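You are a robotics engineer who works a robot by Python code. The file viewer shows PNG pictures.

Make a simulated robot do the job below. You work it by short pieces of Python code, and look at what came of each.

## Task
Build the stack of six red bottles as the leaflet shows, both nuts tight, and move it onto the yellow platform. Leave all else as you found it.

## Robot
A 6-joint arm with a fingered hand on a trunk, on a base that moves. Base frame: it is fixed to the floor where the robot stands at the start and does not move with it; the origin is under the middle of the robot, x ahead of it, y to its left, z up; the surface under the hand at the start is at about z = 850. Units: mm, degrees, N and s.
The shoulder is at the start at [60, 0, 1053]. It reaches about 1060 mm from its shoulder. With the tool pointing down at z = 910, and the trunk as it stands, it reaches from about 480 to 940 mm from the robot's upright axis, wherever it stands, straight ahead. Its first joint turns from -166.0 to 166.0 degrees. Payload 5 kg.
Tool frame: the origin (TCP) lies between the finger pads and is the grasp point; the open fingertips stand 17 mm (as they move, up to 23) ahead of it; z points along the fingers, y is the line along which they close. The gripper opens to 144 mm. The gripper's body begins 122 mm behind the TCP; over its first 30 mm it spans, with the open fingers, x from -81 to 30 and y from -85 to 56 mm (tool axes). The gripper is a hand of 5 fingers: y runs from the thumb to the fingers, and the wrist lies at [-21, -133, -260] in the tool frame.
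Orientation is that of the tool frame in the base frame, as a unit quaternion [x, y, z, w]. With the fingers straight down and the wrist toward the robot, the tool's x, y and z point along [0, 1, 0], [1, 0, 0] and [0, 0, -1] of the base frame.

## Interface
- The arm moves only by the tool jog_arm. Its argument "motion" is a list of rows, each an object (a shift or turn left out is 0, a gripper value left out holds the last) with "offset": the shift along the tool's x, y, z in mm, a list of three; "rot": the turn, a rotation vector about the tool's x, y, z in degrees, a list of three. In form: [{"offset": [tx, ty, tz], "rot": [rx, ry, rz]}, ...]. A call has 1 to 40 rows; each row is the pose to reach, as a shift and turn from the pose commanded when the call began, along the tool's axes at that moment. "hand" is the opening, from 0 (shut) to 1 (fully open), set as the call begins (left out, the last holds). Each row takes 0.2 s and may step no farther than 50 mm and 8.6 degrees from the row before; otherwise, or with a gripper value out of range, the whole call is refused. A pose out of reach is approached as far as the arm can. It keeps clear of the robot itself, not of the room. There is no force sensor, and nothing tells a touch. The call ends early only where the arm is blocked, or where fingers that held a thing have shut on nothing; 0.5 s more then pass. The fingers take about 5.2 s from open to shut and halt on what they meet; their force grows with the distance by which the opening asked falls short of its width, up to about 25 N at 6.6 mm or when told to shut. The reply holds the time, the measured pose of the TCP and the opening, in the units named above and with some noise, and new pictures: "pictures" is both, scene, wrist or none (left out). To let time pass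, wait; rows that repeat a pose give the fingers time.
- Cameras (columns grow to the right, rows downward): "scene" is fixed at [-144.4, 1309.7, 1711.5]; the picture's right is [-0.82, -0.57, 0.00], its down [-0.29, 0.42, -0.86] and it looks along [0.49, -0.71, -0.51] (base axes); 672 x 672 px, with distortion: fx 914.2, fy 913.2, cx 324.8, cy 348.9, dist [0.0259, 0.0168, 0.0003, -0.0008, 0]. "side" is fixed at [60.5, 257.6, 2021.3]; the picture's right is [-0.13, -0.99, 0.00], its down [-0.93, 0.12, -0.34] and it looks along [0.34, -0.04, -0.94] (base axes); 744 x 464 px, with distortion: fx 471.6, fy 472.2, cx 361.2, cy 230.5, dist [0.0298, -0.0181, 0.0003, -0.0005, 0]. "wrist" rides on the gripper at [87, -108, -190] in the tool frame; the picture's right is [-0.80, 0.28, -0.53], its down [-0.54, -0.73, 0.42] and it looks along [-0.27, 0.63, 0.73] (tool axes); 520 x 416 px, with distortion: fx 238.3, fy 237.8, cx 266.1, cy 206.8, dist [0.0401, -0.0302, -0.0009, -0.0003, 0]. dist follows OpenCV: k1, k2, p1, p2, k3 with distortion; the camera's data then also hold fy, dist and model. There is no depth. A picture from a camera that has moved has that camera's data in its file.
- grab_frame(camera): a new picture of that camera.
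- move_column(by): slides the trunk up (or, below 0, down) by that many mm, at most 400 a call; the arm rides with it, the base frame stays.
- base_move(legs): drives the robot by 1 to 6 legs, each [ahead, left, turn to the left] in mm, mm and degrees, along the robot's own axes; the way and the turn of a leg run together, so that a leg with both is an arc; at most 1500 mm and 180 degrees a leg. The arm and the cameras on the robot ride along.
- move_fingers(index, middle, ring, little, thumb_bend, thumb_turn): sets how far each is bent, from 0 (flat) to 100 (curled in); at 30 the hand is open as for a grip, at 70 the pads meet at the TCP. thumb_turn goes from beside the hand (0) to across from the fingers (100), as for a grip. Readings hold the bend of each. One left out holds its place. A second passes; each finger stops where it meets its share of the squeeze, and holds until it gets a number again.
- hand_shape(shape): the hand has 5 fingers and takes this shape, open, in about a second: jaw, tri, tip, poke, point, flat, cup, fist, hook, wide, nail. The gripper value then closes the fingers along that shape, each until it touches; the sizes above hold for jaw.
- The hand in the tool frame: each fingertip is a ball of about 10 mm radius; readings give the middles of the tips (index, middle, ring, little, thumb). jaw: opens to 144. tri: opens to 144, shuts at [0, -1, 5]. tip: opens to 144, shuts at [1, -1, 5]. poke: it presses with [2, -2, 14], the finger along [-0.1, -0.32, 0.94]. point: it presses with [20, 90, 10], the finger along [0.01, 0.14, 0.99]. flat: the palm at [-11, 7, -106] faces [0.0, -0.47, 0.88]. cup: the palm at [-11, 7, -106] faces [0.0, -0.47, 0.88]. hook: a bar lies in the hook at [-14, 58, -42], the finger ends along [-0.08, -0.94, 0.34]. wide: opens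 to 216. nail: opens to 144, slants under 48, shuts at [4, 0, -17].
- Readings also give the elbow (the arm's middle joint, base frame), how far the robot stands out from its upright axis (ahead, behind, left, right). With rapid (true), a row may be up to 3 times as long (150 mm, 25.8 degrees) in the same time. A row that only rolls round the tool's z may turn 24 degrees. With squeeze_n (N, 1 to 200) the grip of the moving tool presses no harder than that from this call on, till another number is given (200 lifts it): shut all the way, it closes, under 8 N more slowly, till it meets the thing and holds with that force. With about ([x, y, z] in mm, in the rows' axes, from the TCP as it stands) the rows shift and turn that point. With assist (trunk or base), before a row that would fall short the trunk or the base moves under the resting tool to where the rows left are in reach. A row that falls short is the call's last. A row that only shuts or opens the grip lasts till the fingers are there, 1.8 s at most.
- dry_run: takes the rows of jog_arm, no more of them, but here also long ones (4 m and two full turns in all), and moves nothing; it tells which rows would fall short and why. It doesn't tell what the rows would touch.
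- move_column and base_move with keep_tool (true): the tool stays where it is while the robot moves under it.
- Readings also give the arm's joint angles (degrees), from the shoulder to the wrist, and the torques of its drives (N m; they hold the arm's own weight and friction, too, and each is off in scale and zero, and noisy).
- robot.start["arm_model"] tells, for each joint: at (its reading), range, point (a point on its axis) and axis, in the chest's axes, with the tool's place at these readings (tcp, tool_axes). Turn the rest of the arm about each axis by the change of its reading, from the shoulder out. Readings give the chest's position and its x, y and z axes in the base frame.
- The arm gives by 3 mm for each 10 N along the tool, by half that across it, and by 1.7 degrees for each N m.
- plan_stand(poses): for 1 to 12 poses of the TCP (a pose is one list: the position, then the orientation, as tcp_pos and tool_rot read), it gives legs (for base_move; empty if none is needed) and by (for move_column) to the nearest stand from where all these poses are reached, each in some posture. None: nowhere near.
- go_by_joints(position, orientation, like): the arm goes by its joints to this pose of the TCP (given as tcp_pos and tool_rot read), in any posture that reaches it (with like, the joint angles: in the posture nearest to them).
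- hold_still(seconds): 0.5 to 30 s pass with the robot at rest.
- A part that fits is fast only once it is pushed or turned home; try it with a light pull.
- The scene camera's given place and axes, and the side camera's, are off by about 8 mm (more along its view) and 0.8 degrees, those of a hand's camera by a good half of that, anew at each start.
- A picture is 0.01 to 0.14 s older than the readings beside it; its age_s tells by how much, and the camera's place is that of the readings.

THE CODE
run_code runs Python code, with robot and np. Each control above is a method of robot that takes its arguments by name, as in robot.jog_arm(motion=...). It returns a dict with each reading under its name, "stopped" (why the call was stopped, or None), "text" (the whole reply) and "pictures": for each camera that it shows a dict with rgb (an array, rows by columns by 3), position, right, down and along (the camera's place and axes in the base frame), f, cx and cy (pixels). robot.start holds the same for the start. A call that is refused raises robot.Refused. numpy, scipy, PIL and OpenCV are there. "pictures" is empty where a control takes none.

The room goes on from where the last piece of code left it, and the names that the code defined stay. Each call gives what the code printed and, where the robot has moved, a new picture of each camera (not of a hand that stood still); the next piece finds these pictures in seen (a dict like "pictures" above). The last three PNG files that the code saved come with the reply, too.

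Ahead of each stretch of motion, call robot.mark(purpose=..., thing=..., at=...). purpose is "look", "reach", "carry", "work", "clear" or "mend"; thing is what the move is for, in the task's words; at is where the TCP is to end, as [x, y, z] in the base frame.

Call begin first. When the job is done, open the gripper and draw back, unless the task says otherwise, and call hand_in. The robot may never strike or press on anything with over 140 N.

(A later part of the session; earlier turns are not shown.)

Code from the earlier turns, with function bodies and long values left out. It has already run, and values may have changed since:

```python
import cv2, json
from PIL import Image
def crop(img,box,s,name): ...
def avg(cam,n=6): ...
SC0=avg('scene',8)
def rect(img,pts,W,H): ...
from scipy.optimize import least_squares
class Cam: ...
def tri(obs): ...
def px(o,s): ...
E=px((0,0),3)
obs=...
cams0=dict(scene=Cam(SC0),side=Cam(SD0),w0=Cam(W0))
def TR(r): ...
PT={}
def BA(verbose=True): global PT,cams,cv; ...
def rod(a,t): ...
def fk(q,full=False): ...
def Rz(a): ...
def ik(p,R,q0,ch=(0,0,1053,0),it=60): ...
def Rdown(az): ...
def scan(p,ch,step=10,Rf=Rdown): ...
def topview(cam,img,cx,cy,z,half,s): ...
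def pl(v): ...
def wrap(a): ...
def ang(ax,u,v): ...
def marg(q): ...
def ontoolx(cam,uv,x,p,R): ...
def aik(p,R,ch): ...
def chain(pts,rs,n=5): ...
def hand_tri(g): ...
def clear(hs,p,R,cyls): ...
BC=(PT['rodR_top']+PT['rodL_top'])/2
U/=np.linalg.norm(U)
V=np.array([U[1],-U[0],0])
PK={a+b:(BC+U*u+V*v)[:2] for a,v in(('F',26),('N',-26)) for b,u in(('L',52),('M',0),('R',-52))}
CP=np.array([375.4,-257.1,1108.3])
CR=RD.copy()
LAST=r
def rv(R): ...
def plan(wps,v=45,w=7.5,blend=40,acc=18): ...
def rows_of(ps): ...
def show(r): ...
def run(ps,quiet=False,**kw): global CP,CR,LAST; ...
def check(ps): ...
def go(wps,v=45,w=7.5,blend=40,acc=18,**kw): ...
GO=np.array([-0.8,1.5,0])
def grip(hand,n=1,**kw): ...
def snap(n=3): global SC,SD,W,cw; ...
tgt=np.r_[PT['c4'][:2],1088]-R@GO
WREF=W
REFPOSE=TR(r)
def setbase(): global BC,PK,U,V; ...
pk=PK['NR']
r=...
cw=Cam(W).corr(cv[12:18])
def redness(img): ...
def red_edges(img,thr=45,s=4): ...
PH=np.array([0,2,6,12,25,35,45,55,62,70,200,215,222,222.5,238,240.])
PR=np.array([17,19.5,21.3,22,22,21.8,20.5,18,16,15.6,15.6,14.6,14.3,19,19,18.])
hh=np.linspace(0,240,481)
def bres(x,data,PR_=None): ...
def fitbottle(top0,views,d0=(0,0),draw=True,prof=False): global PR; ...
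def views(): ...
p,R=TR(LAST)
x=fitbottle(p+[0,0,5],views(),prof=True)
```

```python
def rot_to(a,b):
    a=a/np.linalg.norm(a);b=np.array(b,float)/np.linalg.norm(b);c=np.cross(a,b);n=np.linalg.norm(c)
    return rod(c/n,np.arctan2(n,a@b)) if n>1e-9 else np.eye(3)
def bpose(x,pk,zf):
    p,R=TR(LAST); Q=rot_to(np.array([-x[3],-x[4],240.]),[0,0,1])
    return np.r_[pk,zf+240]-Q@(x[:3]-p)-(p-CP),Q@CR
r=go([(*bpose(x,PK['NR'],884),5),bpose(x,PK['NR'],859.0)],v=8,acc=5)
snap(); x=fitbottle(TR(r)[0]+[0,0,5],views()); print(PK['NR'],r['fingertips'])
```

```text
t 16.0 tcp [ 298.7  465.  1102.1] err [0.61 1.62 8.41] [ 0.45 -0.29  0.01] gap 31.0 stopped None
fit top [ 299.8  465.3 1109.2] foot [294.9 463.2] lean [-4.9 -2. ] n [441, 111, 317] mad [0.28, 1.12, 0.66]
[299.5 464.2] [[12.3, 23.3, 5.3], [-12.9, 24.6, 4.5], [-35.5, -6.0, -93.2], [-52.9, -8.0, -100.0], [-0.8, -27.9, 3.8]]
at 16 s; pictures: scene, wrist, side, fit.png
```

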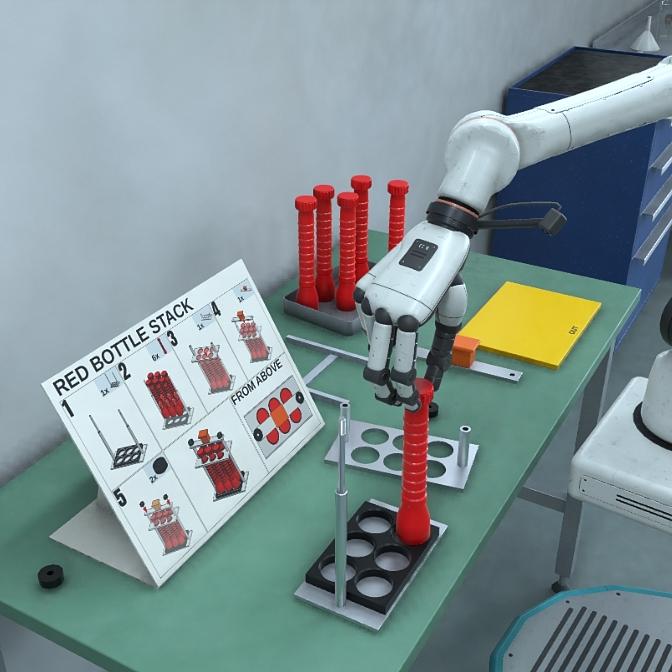

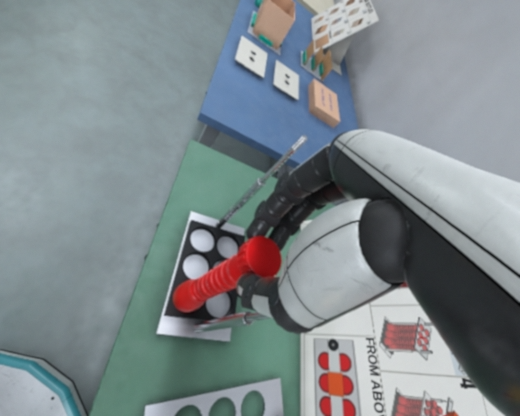

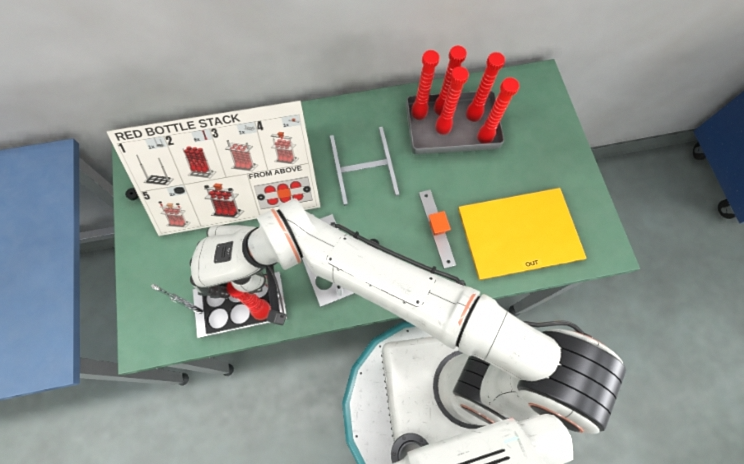

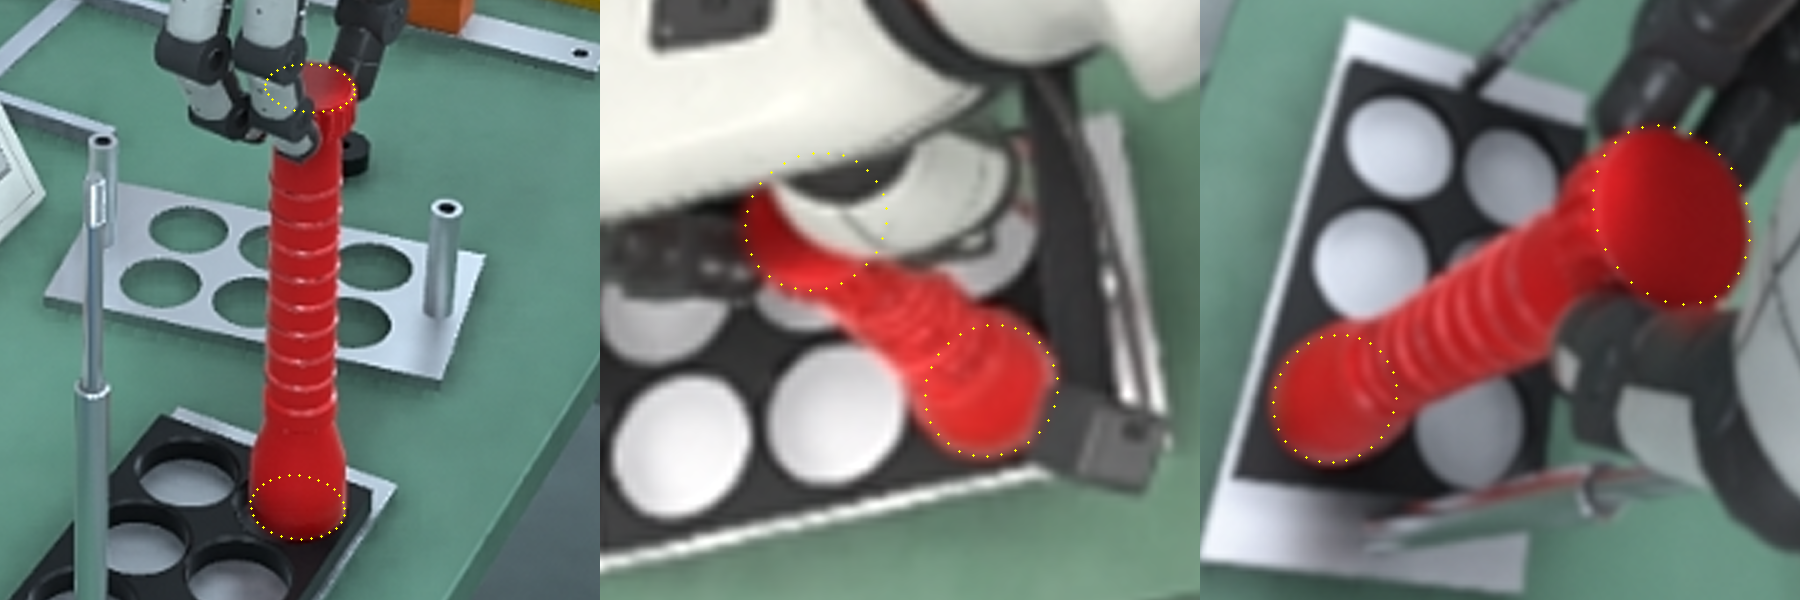

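```python
robot.mark(purpose='mend',thing='red bottle',at=[*map(float,PK['NR']),1093])
r=go([(CP+[0,0,12],CR,2),(CP+[3,1.5,15],CR)],v=8,acc=6)
print(r['fingertips'])
for i in range(2):
    snap(2); x=fitbottle(TR(r)[0]+[0,0,6],views())
print(PK['NR'])
d=np.abs(SC['rgb'].astype(int)-SC0['rgb']).sum(2).clip(0,255).astype(np.uint8)
crop(d,(280,470,460,640),4,'d.png')
crop(SC['rgb'],(350,480,460,580),9,'a.png')
```

```text
t 17.1 tcp [ 301.3  465.2 1108.9] err [0.21 0.32 0.21] [ 0.12 -0.14  0.24] gap 30.0 stopped None
[[12.5, 23.7, 6.7], [-12.9, 24.6, 4.5], [-35.5, -6.0, -93.2], [-52.9, -8.0, -100.0], [0.4, -26.3, 4.0]]
fit top [ 300.2  467.2 1114.8] foot [298.9 464.2] lean [-1.4 -3. ] n [442, 100, 297] mad [0.33, 0.64, 1.21]
fit top [ 300.3  467.  1114.7] foot [298.9 464.3] lean [-1.4 -2.8] n [442, 99, 294] mad [0.35, 0.59, 1.23]
[299.5 464.2]
at 17 s; pictures: scene, wrist, side, fit.png, d.png, a.png
```

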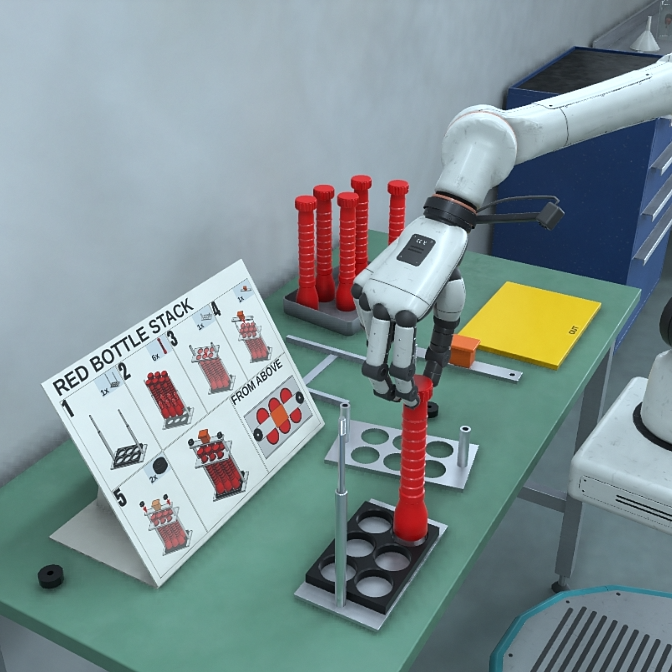

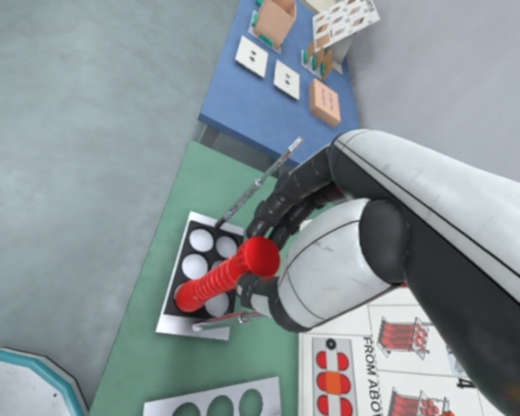

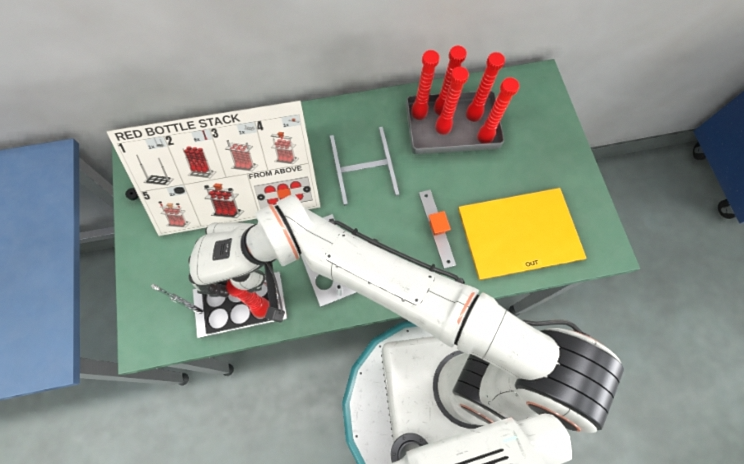

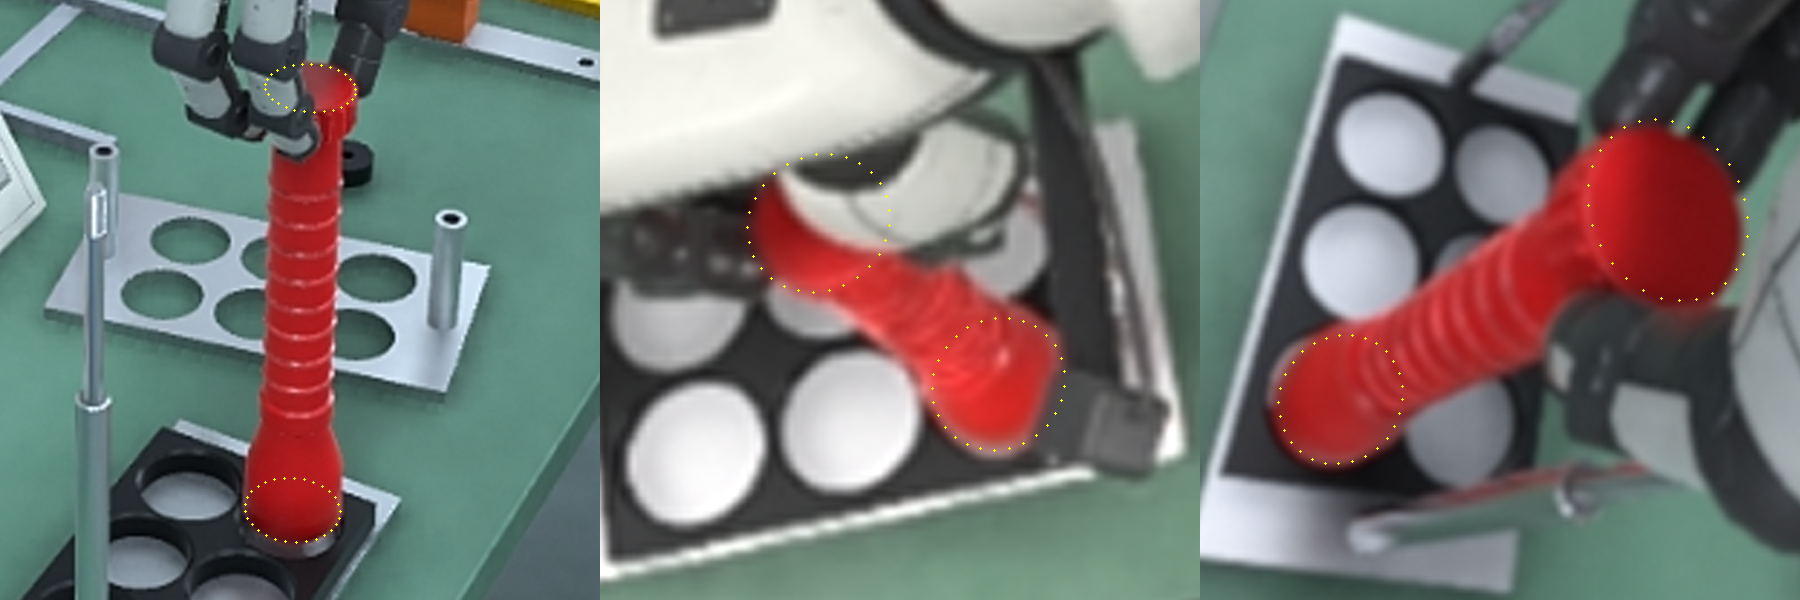

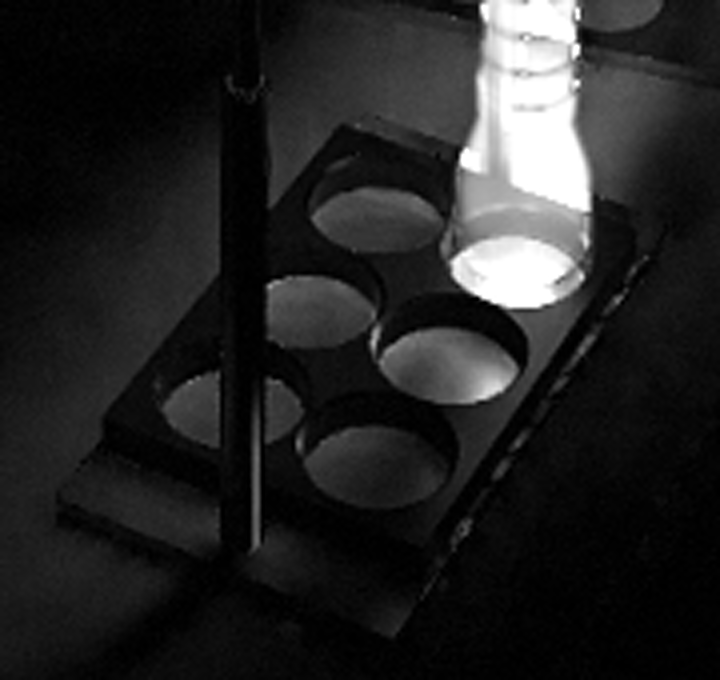

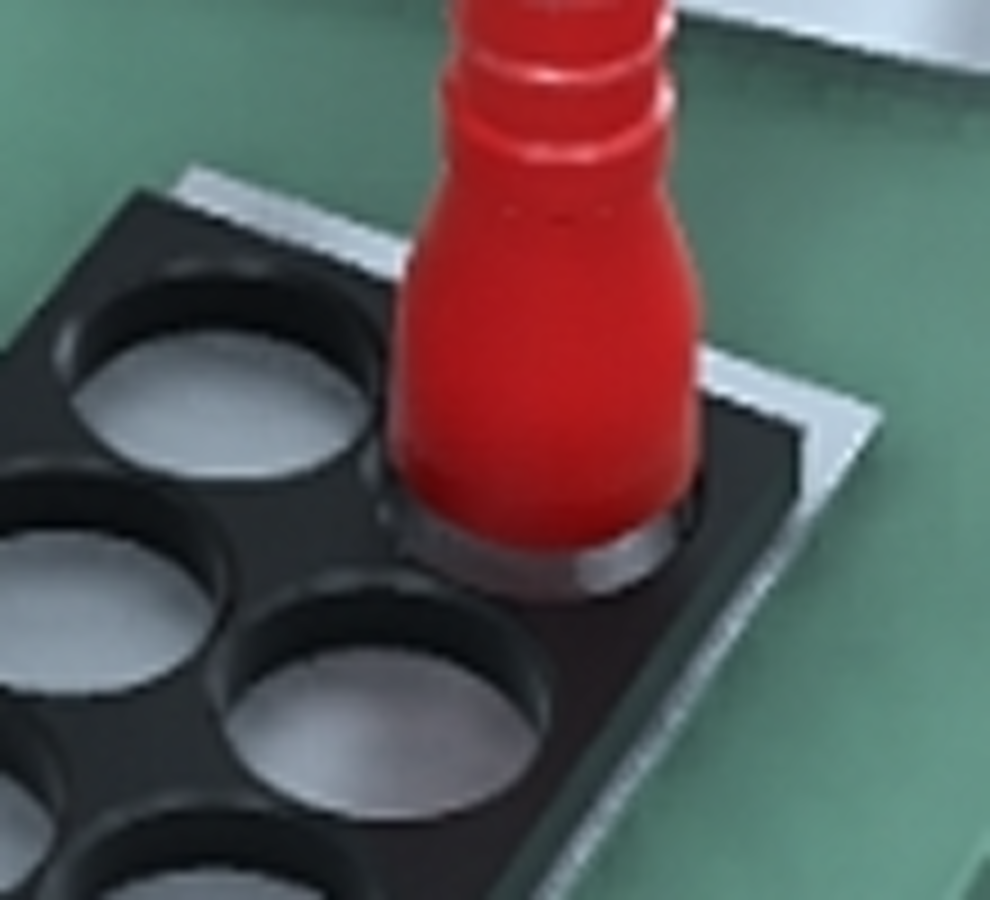

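```python
p,R=TR(r); print(R.T@(W['position']-p), W['age_s'])
robot.mark(purpose='carry',thing='red bottle',at=[*map(float,PK['NR']),1093])
r=go([(CP+[0.4,-0.5,-15.5],CR)],v=6,acc=5)
snap(2); x=fitbottle(TR(r)[0]+[0,0,6],views()); print(PK['NR'],r['fingertips'])
p,R=TR(r); print(R.T@(W['position']-p), W['age_s'])
```

```text
[  89.1 -107.4 -187.9] 0.028
t 18.3 tcp [ 302.   464.  1093.8] err [ 0.51 -0.38  0.61] [ 0.12 -0.14  0.24] gap 29.9 stopped None
fit top [ 301.   464.6 1098.2] foot [299.2 465.6] lean [-1.8  1.1] n [388, 108, 300] mad [0.38, 0.75, 0.39]
[299.5 464.2] [[12.5, 23.7, 6.7], [-12.9, 24.6, 4.5], [-35.5, -6.0, -93.2], [-52.9, -8.0, -100.0], [0.4, -26.3, 4.0]]
[  88.3 -107.1 -187.7] 0.024
at 18 s; pictures: scene, wrist, side, fit.png
```

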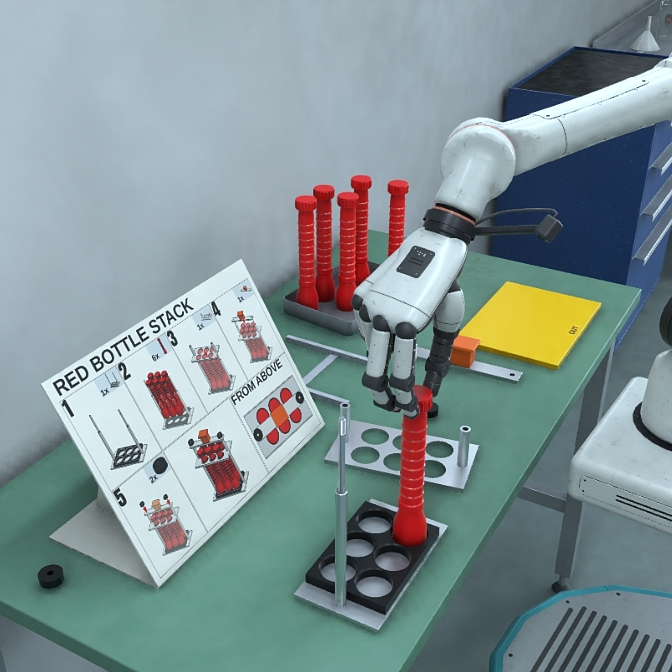

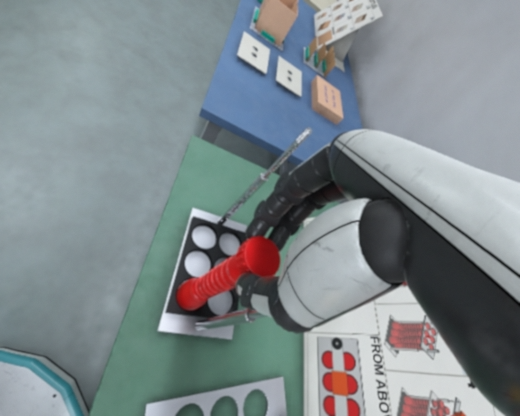

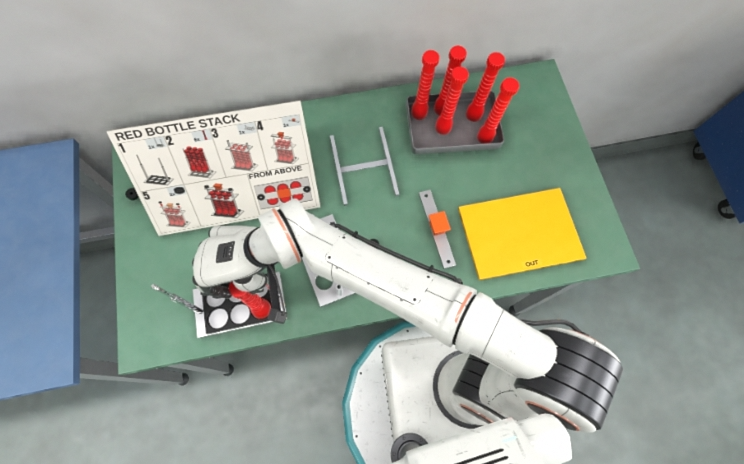

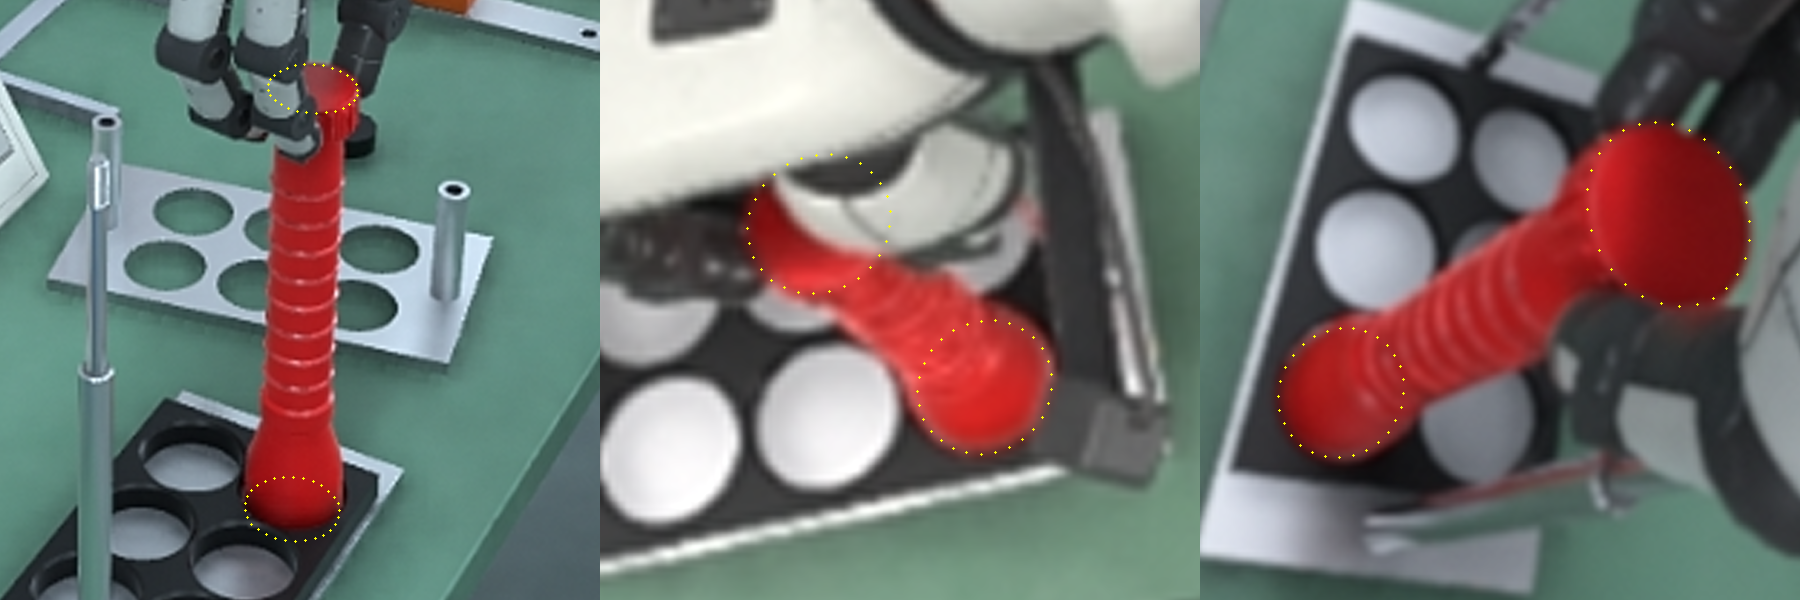

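```python
tray=['c1','c2','c3','c5','c6']; placed=['NR']
def cyls(skip=()):
    return [(*PT[k][:2],1141.5,5) for k in('rodR_top','rodL_top')]+[(*PT[k][:2],1093,19.5) for k in tray if k not in skip]+[(*PK[k],1098,19.5) for k in placed if k not in skip]
def pclear(ps,g,skip=()):
    hs=hand_tri(g); return min(clear(hs,p,R,cyls(skip)) for p,R in ps)
def bclear(ps,skip=()):
    P=np.array([CP]+[p for p,R in ps]); P=np.concatenate([np.linspace(a,b,8) for a,b in zip(P[:-1],P[1:])])
    return [round(float((np.hypot(P[:,0]-x,P[:,1]-y)-(6 if r<10 else 22)-22).min()),1) for x,y,z,r in cyls(skip)]
GO=np.array([0,0.5,0])
def release(g=54):
    robot.mark(purpose='clear',thing='red bottle',at=(CP+[0,0,80]).tolist()); return grip(g/144)
def fetch(c,az,g=54):
    R=Rdown(az); t=np.r_[PT[c][:2],1088]-R@GO-[.5,.3,0]
    robot.mark(purpose='reach',thing='red bottle',at=t.tolist())
    ps=plan([([CP[0],CP[1],1205],CR,40),([t[0],t[1],1175],R,55),(t,R)],v=45,acc=12)
    m=pclear(ps,54,skip=(c,placed[-1])); print('clear',m,'reach',check(ps)); assert m>1.5 and check(ps)>3
    run(ps,**({'hand':54/144} if g!=54 else {})); r=grip(0,squeeze_n=15); print(r['fingertips']); assert 27<r['finger_gap']<35
    tray.remove(c)
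def carry(k,az,via,zf=1116):
    R=Rdown(az); pk=PK[k]-[1,0]
    robot.mark(purpose='carry',thing='red bottle',at=[*map(float,PK[k]),1093])
    ps=plan([(CP+[0,0,108],CR,40)]+via+[([*pk,1190],R,15),([*pk,zf],R)],v=40,acc=6)
    m=pclear(ps,32); b=bclear(ps); print('clear',m,b,'reach',check(ps)); assert m>2 and min(b)>4 and check(ps)>3
    r=run(ps); print(r['fingertips']); snap(2); x=fitbottle(TR(r)[0]+[0,0,5],views()); print('pocket',PK[k]); return x
release(); fetch('c1',30)
x=carry('FR',100,[([520,220,1200],None,120),([440,470,1196],None,70)])
```

```text
t 20.0 tcp [ 302.1  463.9 1094. ] err [ 0.61 -0.48  0.81] [ 0.01 -0.02  0.02] gap 52.5 stopped None
clear 11.782264344543481 reach 38.90739779290139
t 25.6 tcp [ 802.5   -8.  1086. ] err [-0.3  -1.08 -2.  ] [0.06 0.1  0.25] gap 53.1 stopped None
t 27.3 tcp [ 802.5   -8.2 1086. ] err [-0.3  -1.28 -2.  ] [0.06 0.1  0.25] gap 27.3 stopped None
[[13.0, 22.2, 6.7], [-12.1, 25.0, 6.2], [-34.6, -10.0, -84.8], [-51.7, -9.7, -93.9], [0.0, -27.7, 4.2]]
clear 11.104114889999373 [20.9, 119.9, 22.1, 109.9, 35.7, 151.7, 7.0] reach 37.1433166475028
t 34.1 tcp [ 352.   468.9 1116.6] err [1.68 0.1  0.6 ] [-0.12  0.1   0.1 ] gap 27.1 stopped None
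[[13.0, 22.2, 6.7], [-13.4, 25.2, 6.1], [-35.9, -6.2, -93.3], [-53.6, -8.1, -100.9], [-0.8, -26.4, 3.2]]
fit top [ 353.4  469.8 1122.9] foot [355.3 466.6] lean [ 1.9 -3.2] n [423, 96, 294] mad [0.44, 0.83, 0.39]
pocket [351.3 468.8]
at 34 s; pictures: scene, wrist, side, fit.png
```

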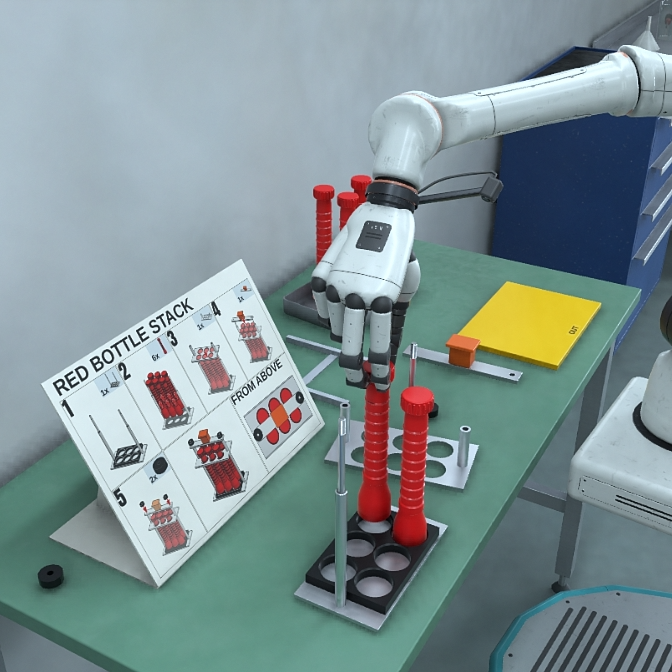

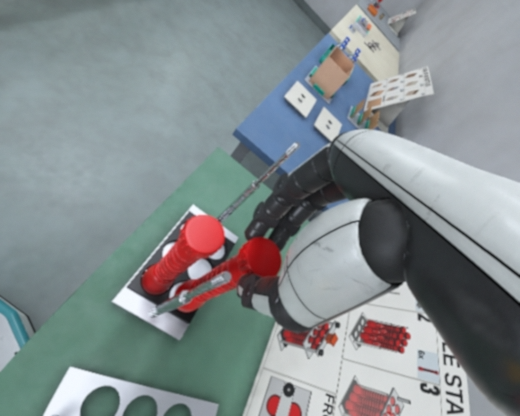

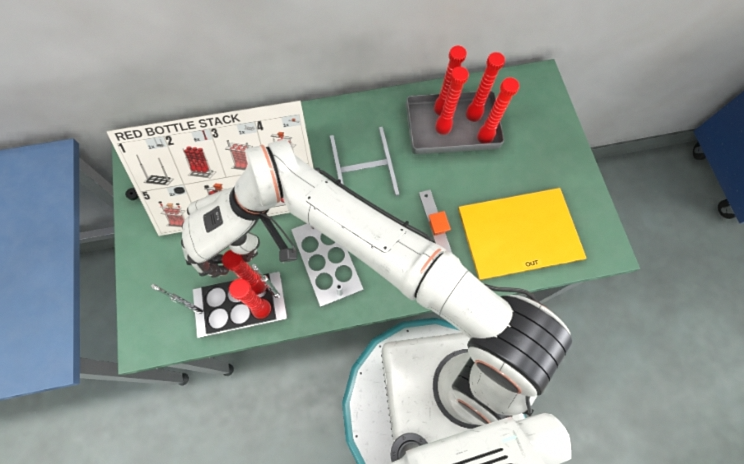

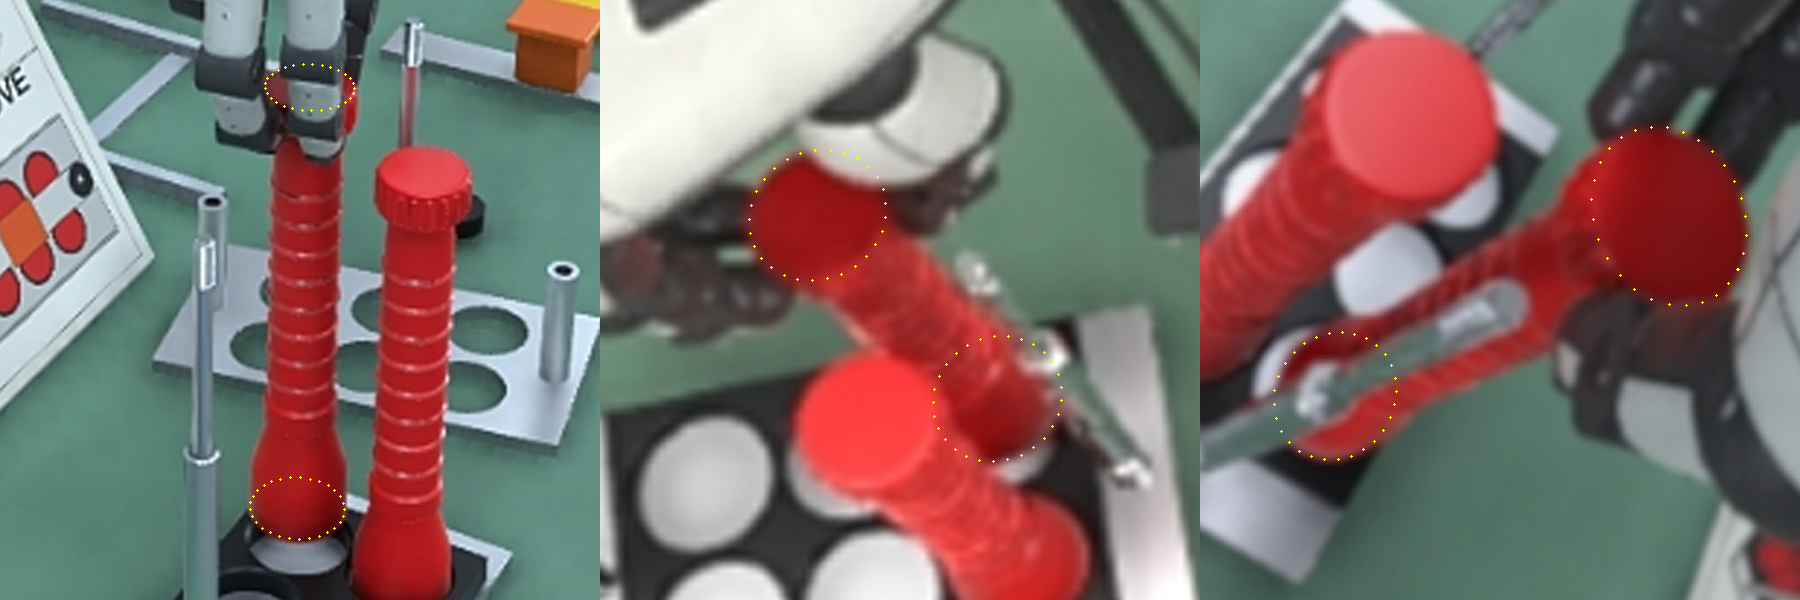

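```python
def seat(x,k):
    for it in range(3):
        e=PK[k]-(x[:2]+x[3:])
        if np.linalg.norm(e)<1.6 and (it>0 or np.linalg.norm(e)<1): break
        dz=min(0,873.5-(x[2]-240))
        r=go([(CP+[e[0],e[1],dz],CR)],v=6,acc=4); snap(2); x=fitbottle(TR(r)[0]+[0,0,6],views(),x[3:])
    else: return x,False
    dz=1097.8-x[2]
    r=go([(CP+[e[0],e[1],dz*.4],CR,3),(CP+[e[0],e[1],dz],CR)],v=6,acc=4); snap(2); x=fitbottle(TR(r)[0]+[0,0,6],views(),x[3:])
    return x,(x[2]<1101 and r['tcp_pos'][2]-CP[2]<3)
x,ok=seat(x,'FR'); print(ok)
```

```text
t 35.2 tcp [ 348.   471.5 1108. ] err [1.64 0.48 1.4 ] [-0.34 -0.03  0.21] gap 27.3 stopped None
fit top [ 349.1  471.8 1112.7] foot [348.4 470.2] lean [-0.7 -1.7] n [418, 99, 248] mad [0.48, 0.61, 0.44]
t 36.2 tcp [ 350.1  470.  1106.3] err [ 0.78  0.33 -0.3 ] [-0.34 -0.03  0.21] gap 27.3 stopped None
fit top [ 351.1  470.5 1111.5] foot [350.4 469.5] lean [-0.7 -1. ] n [428, 96, 291] mad [0.49, 0.66, 0.4]
t 37.6 tcp [ 350.6  469.1 1092.9] err [ 0.38  0.17 -0.03] [-0.23 -0.02  0.21] gap 27.4 stopped None
fit top [ 352.5  468.6 1099.1] foot [352.8 468.7] lean [0.3 0.1] n [371, 84, 283] mad [0.46, 0.94, 0.44]
True
at 38 s; pictures: scene, wrist, side, fit.png
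```

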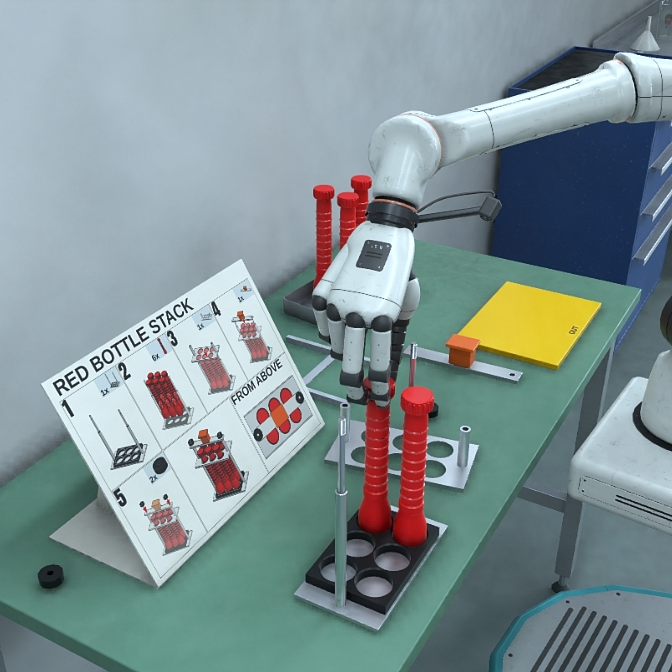

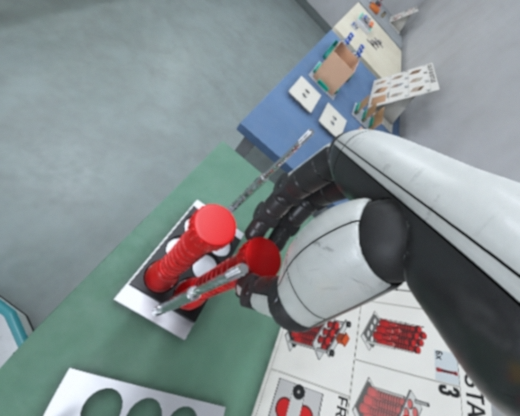

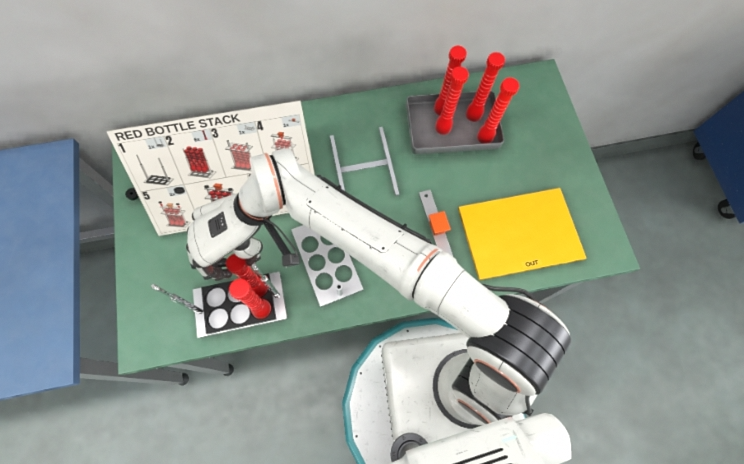

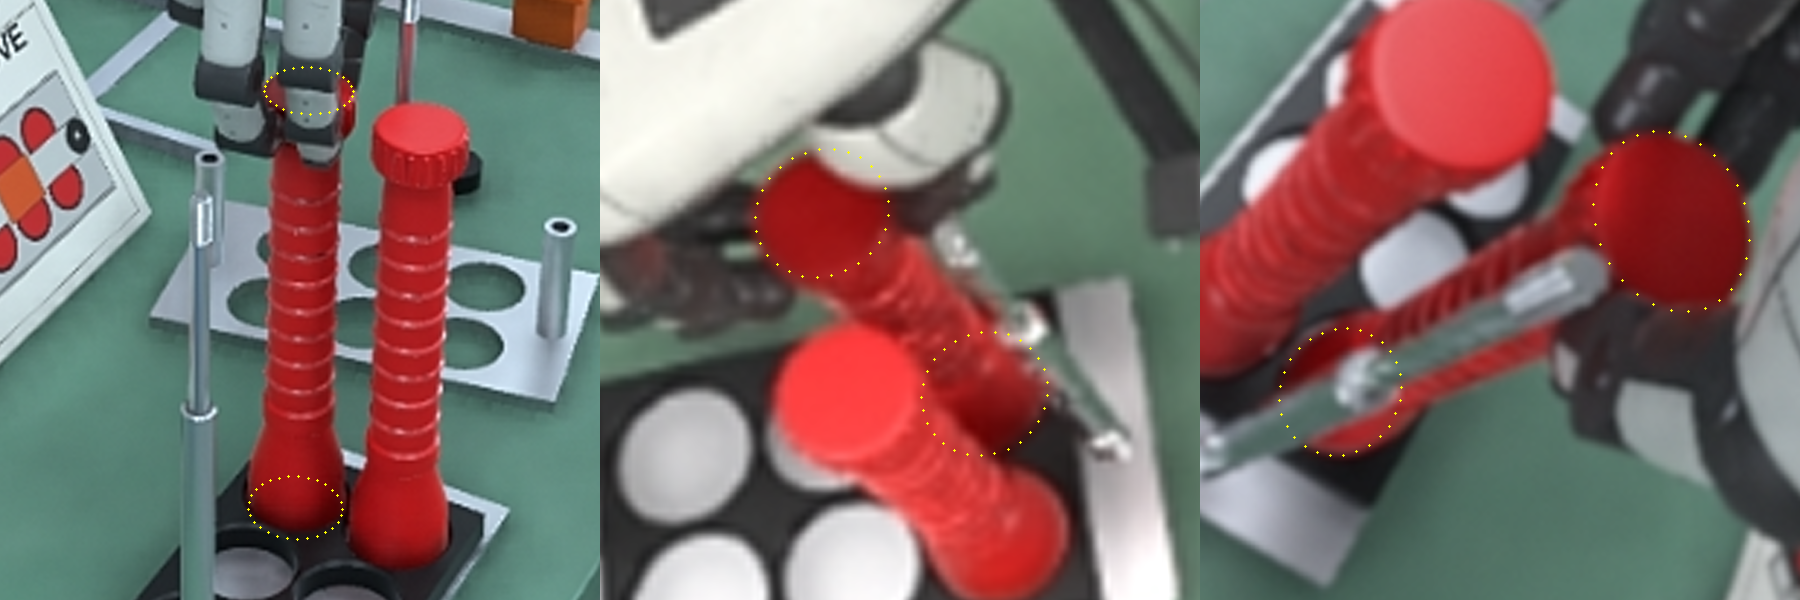

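```python
def fetch(c,az,g=54):
    R=Rdown(az); t=np.r_[PT[c][:2],1089]-R@GO
    robot.mark(purpose='reach',thing='red bottle',at=t.tolist())
    ps=plan([([CP[0],CP[1],1205],CR,40),([t[0],t[1],1175],R,55),(t,R)],v=45,acc=10)
    m=pclear(ps,54,skip=(c,placed[-1])); print('clear',m,'reach',check(ps)); assert m>1.5 and check(ps)>3
    run(ps,**({'hand':54/144} if g!=54 else {})); r=grip(0,squeeze_n=15); print(r['fingertips']); assert 25<r['finger_gap']<35
    tray.remove(c)
placed.append('FR'); release(); fetch('c5',50)
x=carry('NM',25,[([520,220,1200],None,120),([430,550,1196],None,80)],zf=1110)
```

```text
t 39.3 tcp [ 350.6  469.1 1093. ] err [0.38 0.17 0.07] [-0.34 -0.03  0.21] gap 53.0 stopped None
clear 8.13499490112401 reach 43.52550016074328
t 45.0 tcp [ 748.1  -66.2 1088.2] err [-0.32 -0.15 -0.8 ] [0.04 0.11 0.12] gap 53.1 stopped None
t 46.7 tcp [ 748.1  -66.2 1088. ] err [-0.32 -0.15 -1.  ] [0.04 0.11 0.12] gap 28.7 stopped None
[[13.3, 20.2, 5.9], [-12.3, 23.1, 5.6], [-34.4, -10.0, -85.6], [-51.1, -11.4, -93.5], [-0.6, -29.0, 4.8]]
clear 7.866952648110157 [69.0, 60.4, 16.7, 53.4, 74.4, 8.1, 15.8] reach 36.23411490436068
t 54.4 tcp [ 294.7  515.3 1109.5] err [ 0.74 -0.74 -0.5 ] [0.06 0.1  0.07] gap 28.9 stopped None
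[[13.3, 20.2, 5.9], [-14.0, 23.6, 5.6], [-34.6, -6.6, -93.1], [-53.4, -7.3, -100.1], [-0.6, -29.0, 4.8]]
fit top [ 293.4  511.9 1115. ] foot [289.1 514.6] lean [-4.4  2.7] n [146, 0, 280] mad [0.44, None, 0.68]
pocket [295. 516.]
at 55 s; pictures: scene, wrist, side, fit.png
```

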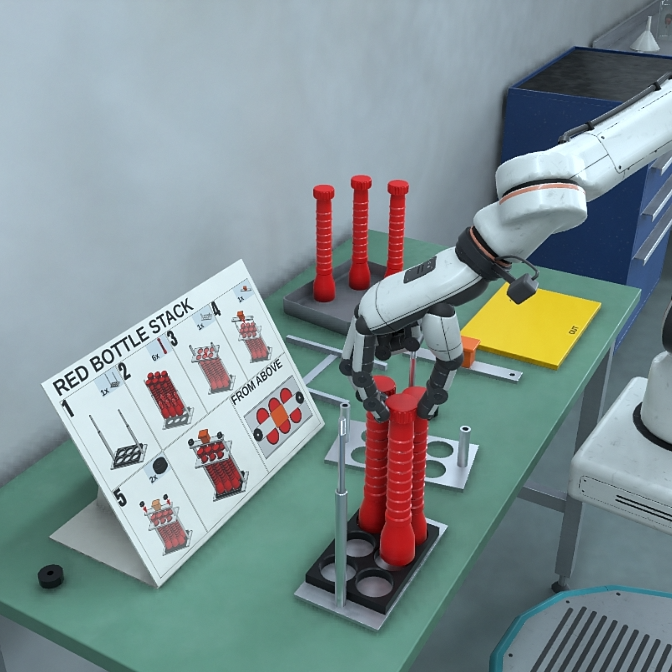

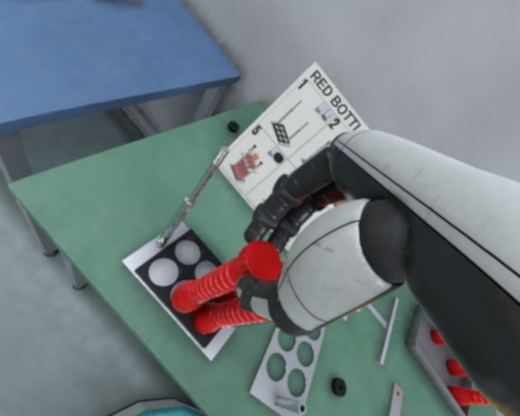

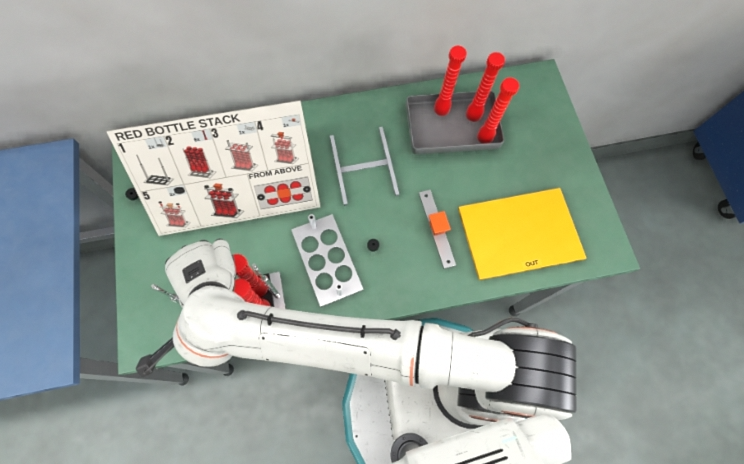

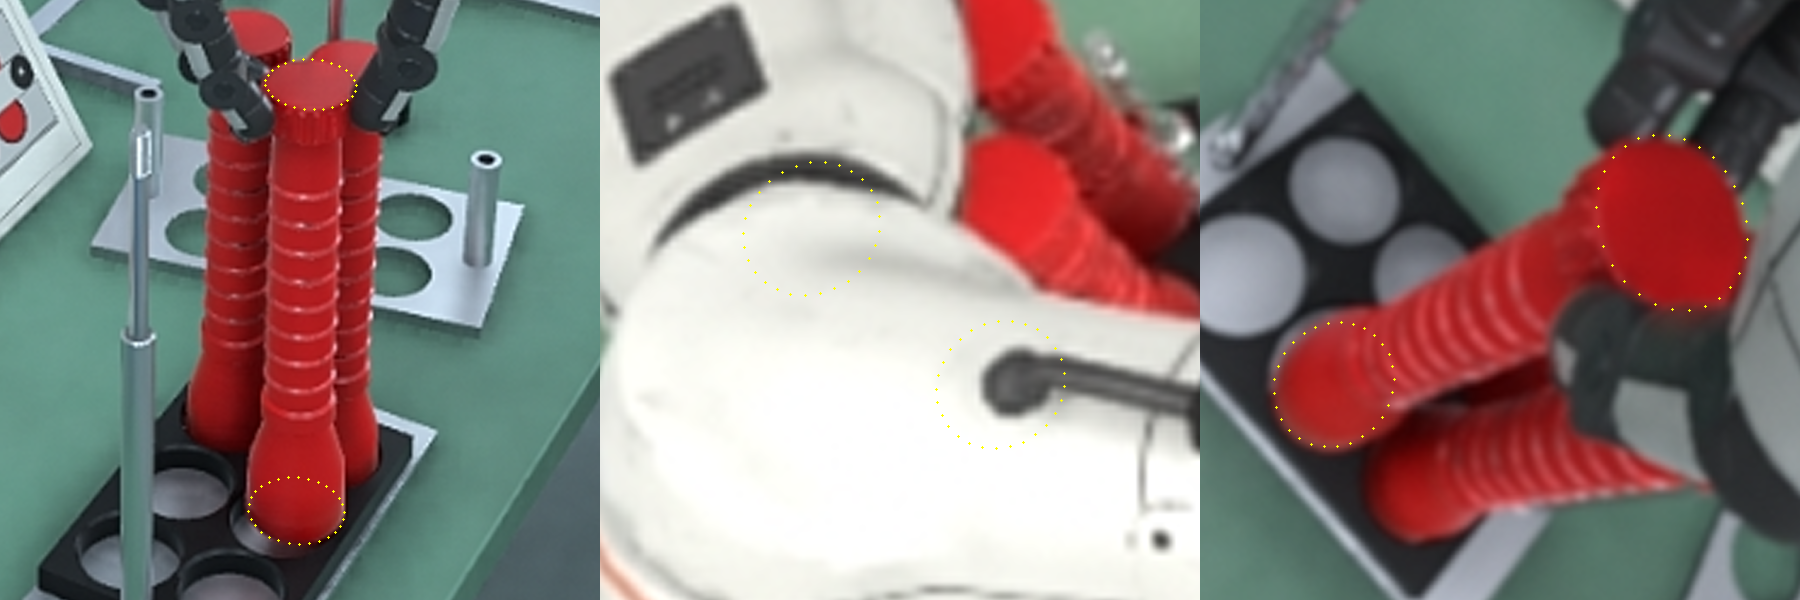

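```python
W4=W
x,ok=seat(x,'NM'); print(ok)
crop(W4['rgb'],(0,40,420,416),3,'b.png')
```

```text
t 55.4 tcp [ 300.6  516.4 1106.9] err [ 0.77 -1.07 -1.65] [0.06 0.1  0.07] gap 28.9 stopped None
fit top [ 298.   513.2 1112.9] foot [295.4 515.1] lean [-2.6  1.9] n [133, 0, 280] mad [0.62, None, 0.53]
t 56.5 tcp [ 300.   519.3 1093.3] err [ 0.59  0.92 -0.16] [0.06 0.1  0.07] gap 28.9 stopped None
fit top [ 292.1  517.4 1107.4] foot [294.9 518.4] lean [2.8 1. ] n [150, 0, 292] mad [0.59, None, 0.59]
False
at 57 s; pictures: scene, wrist, side, fit.png, b.png
```

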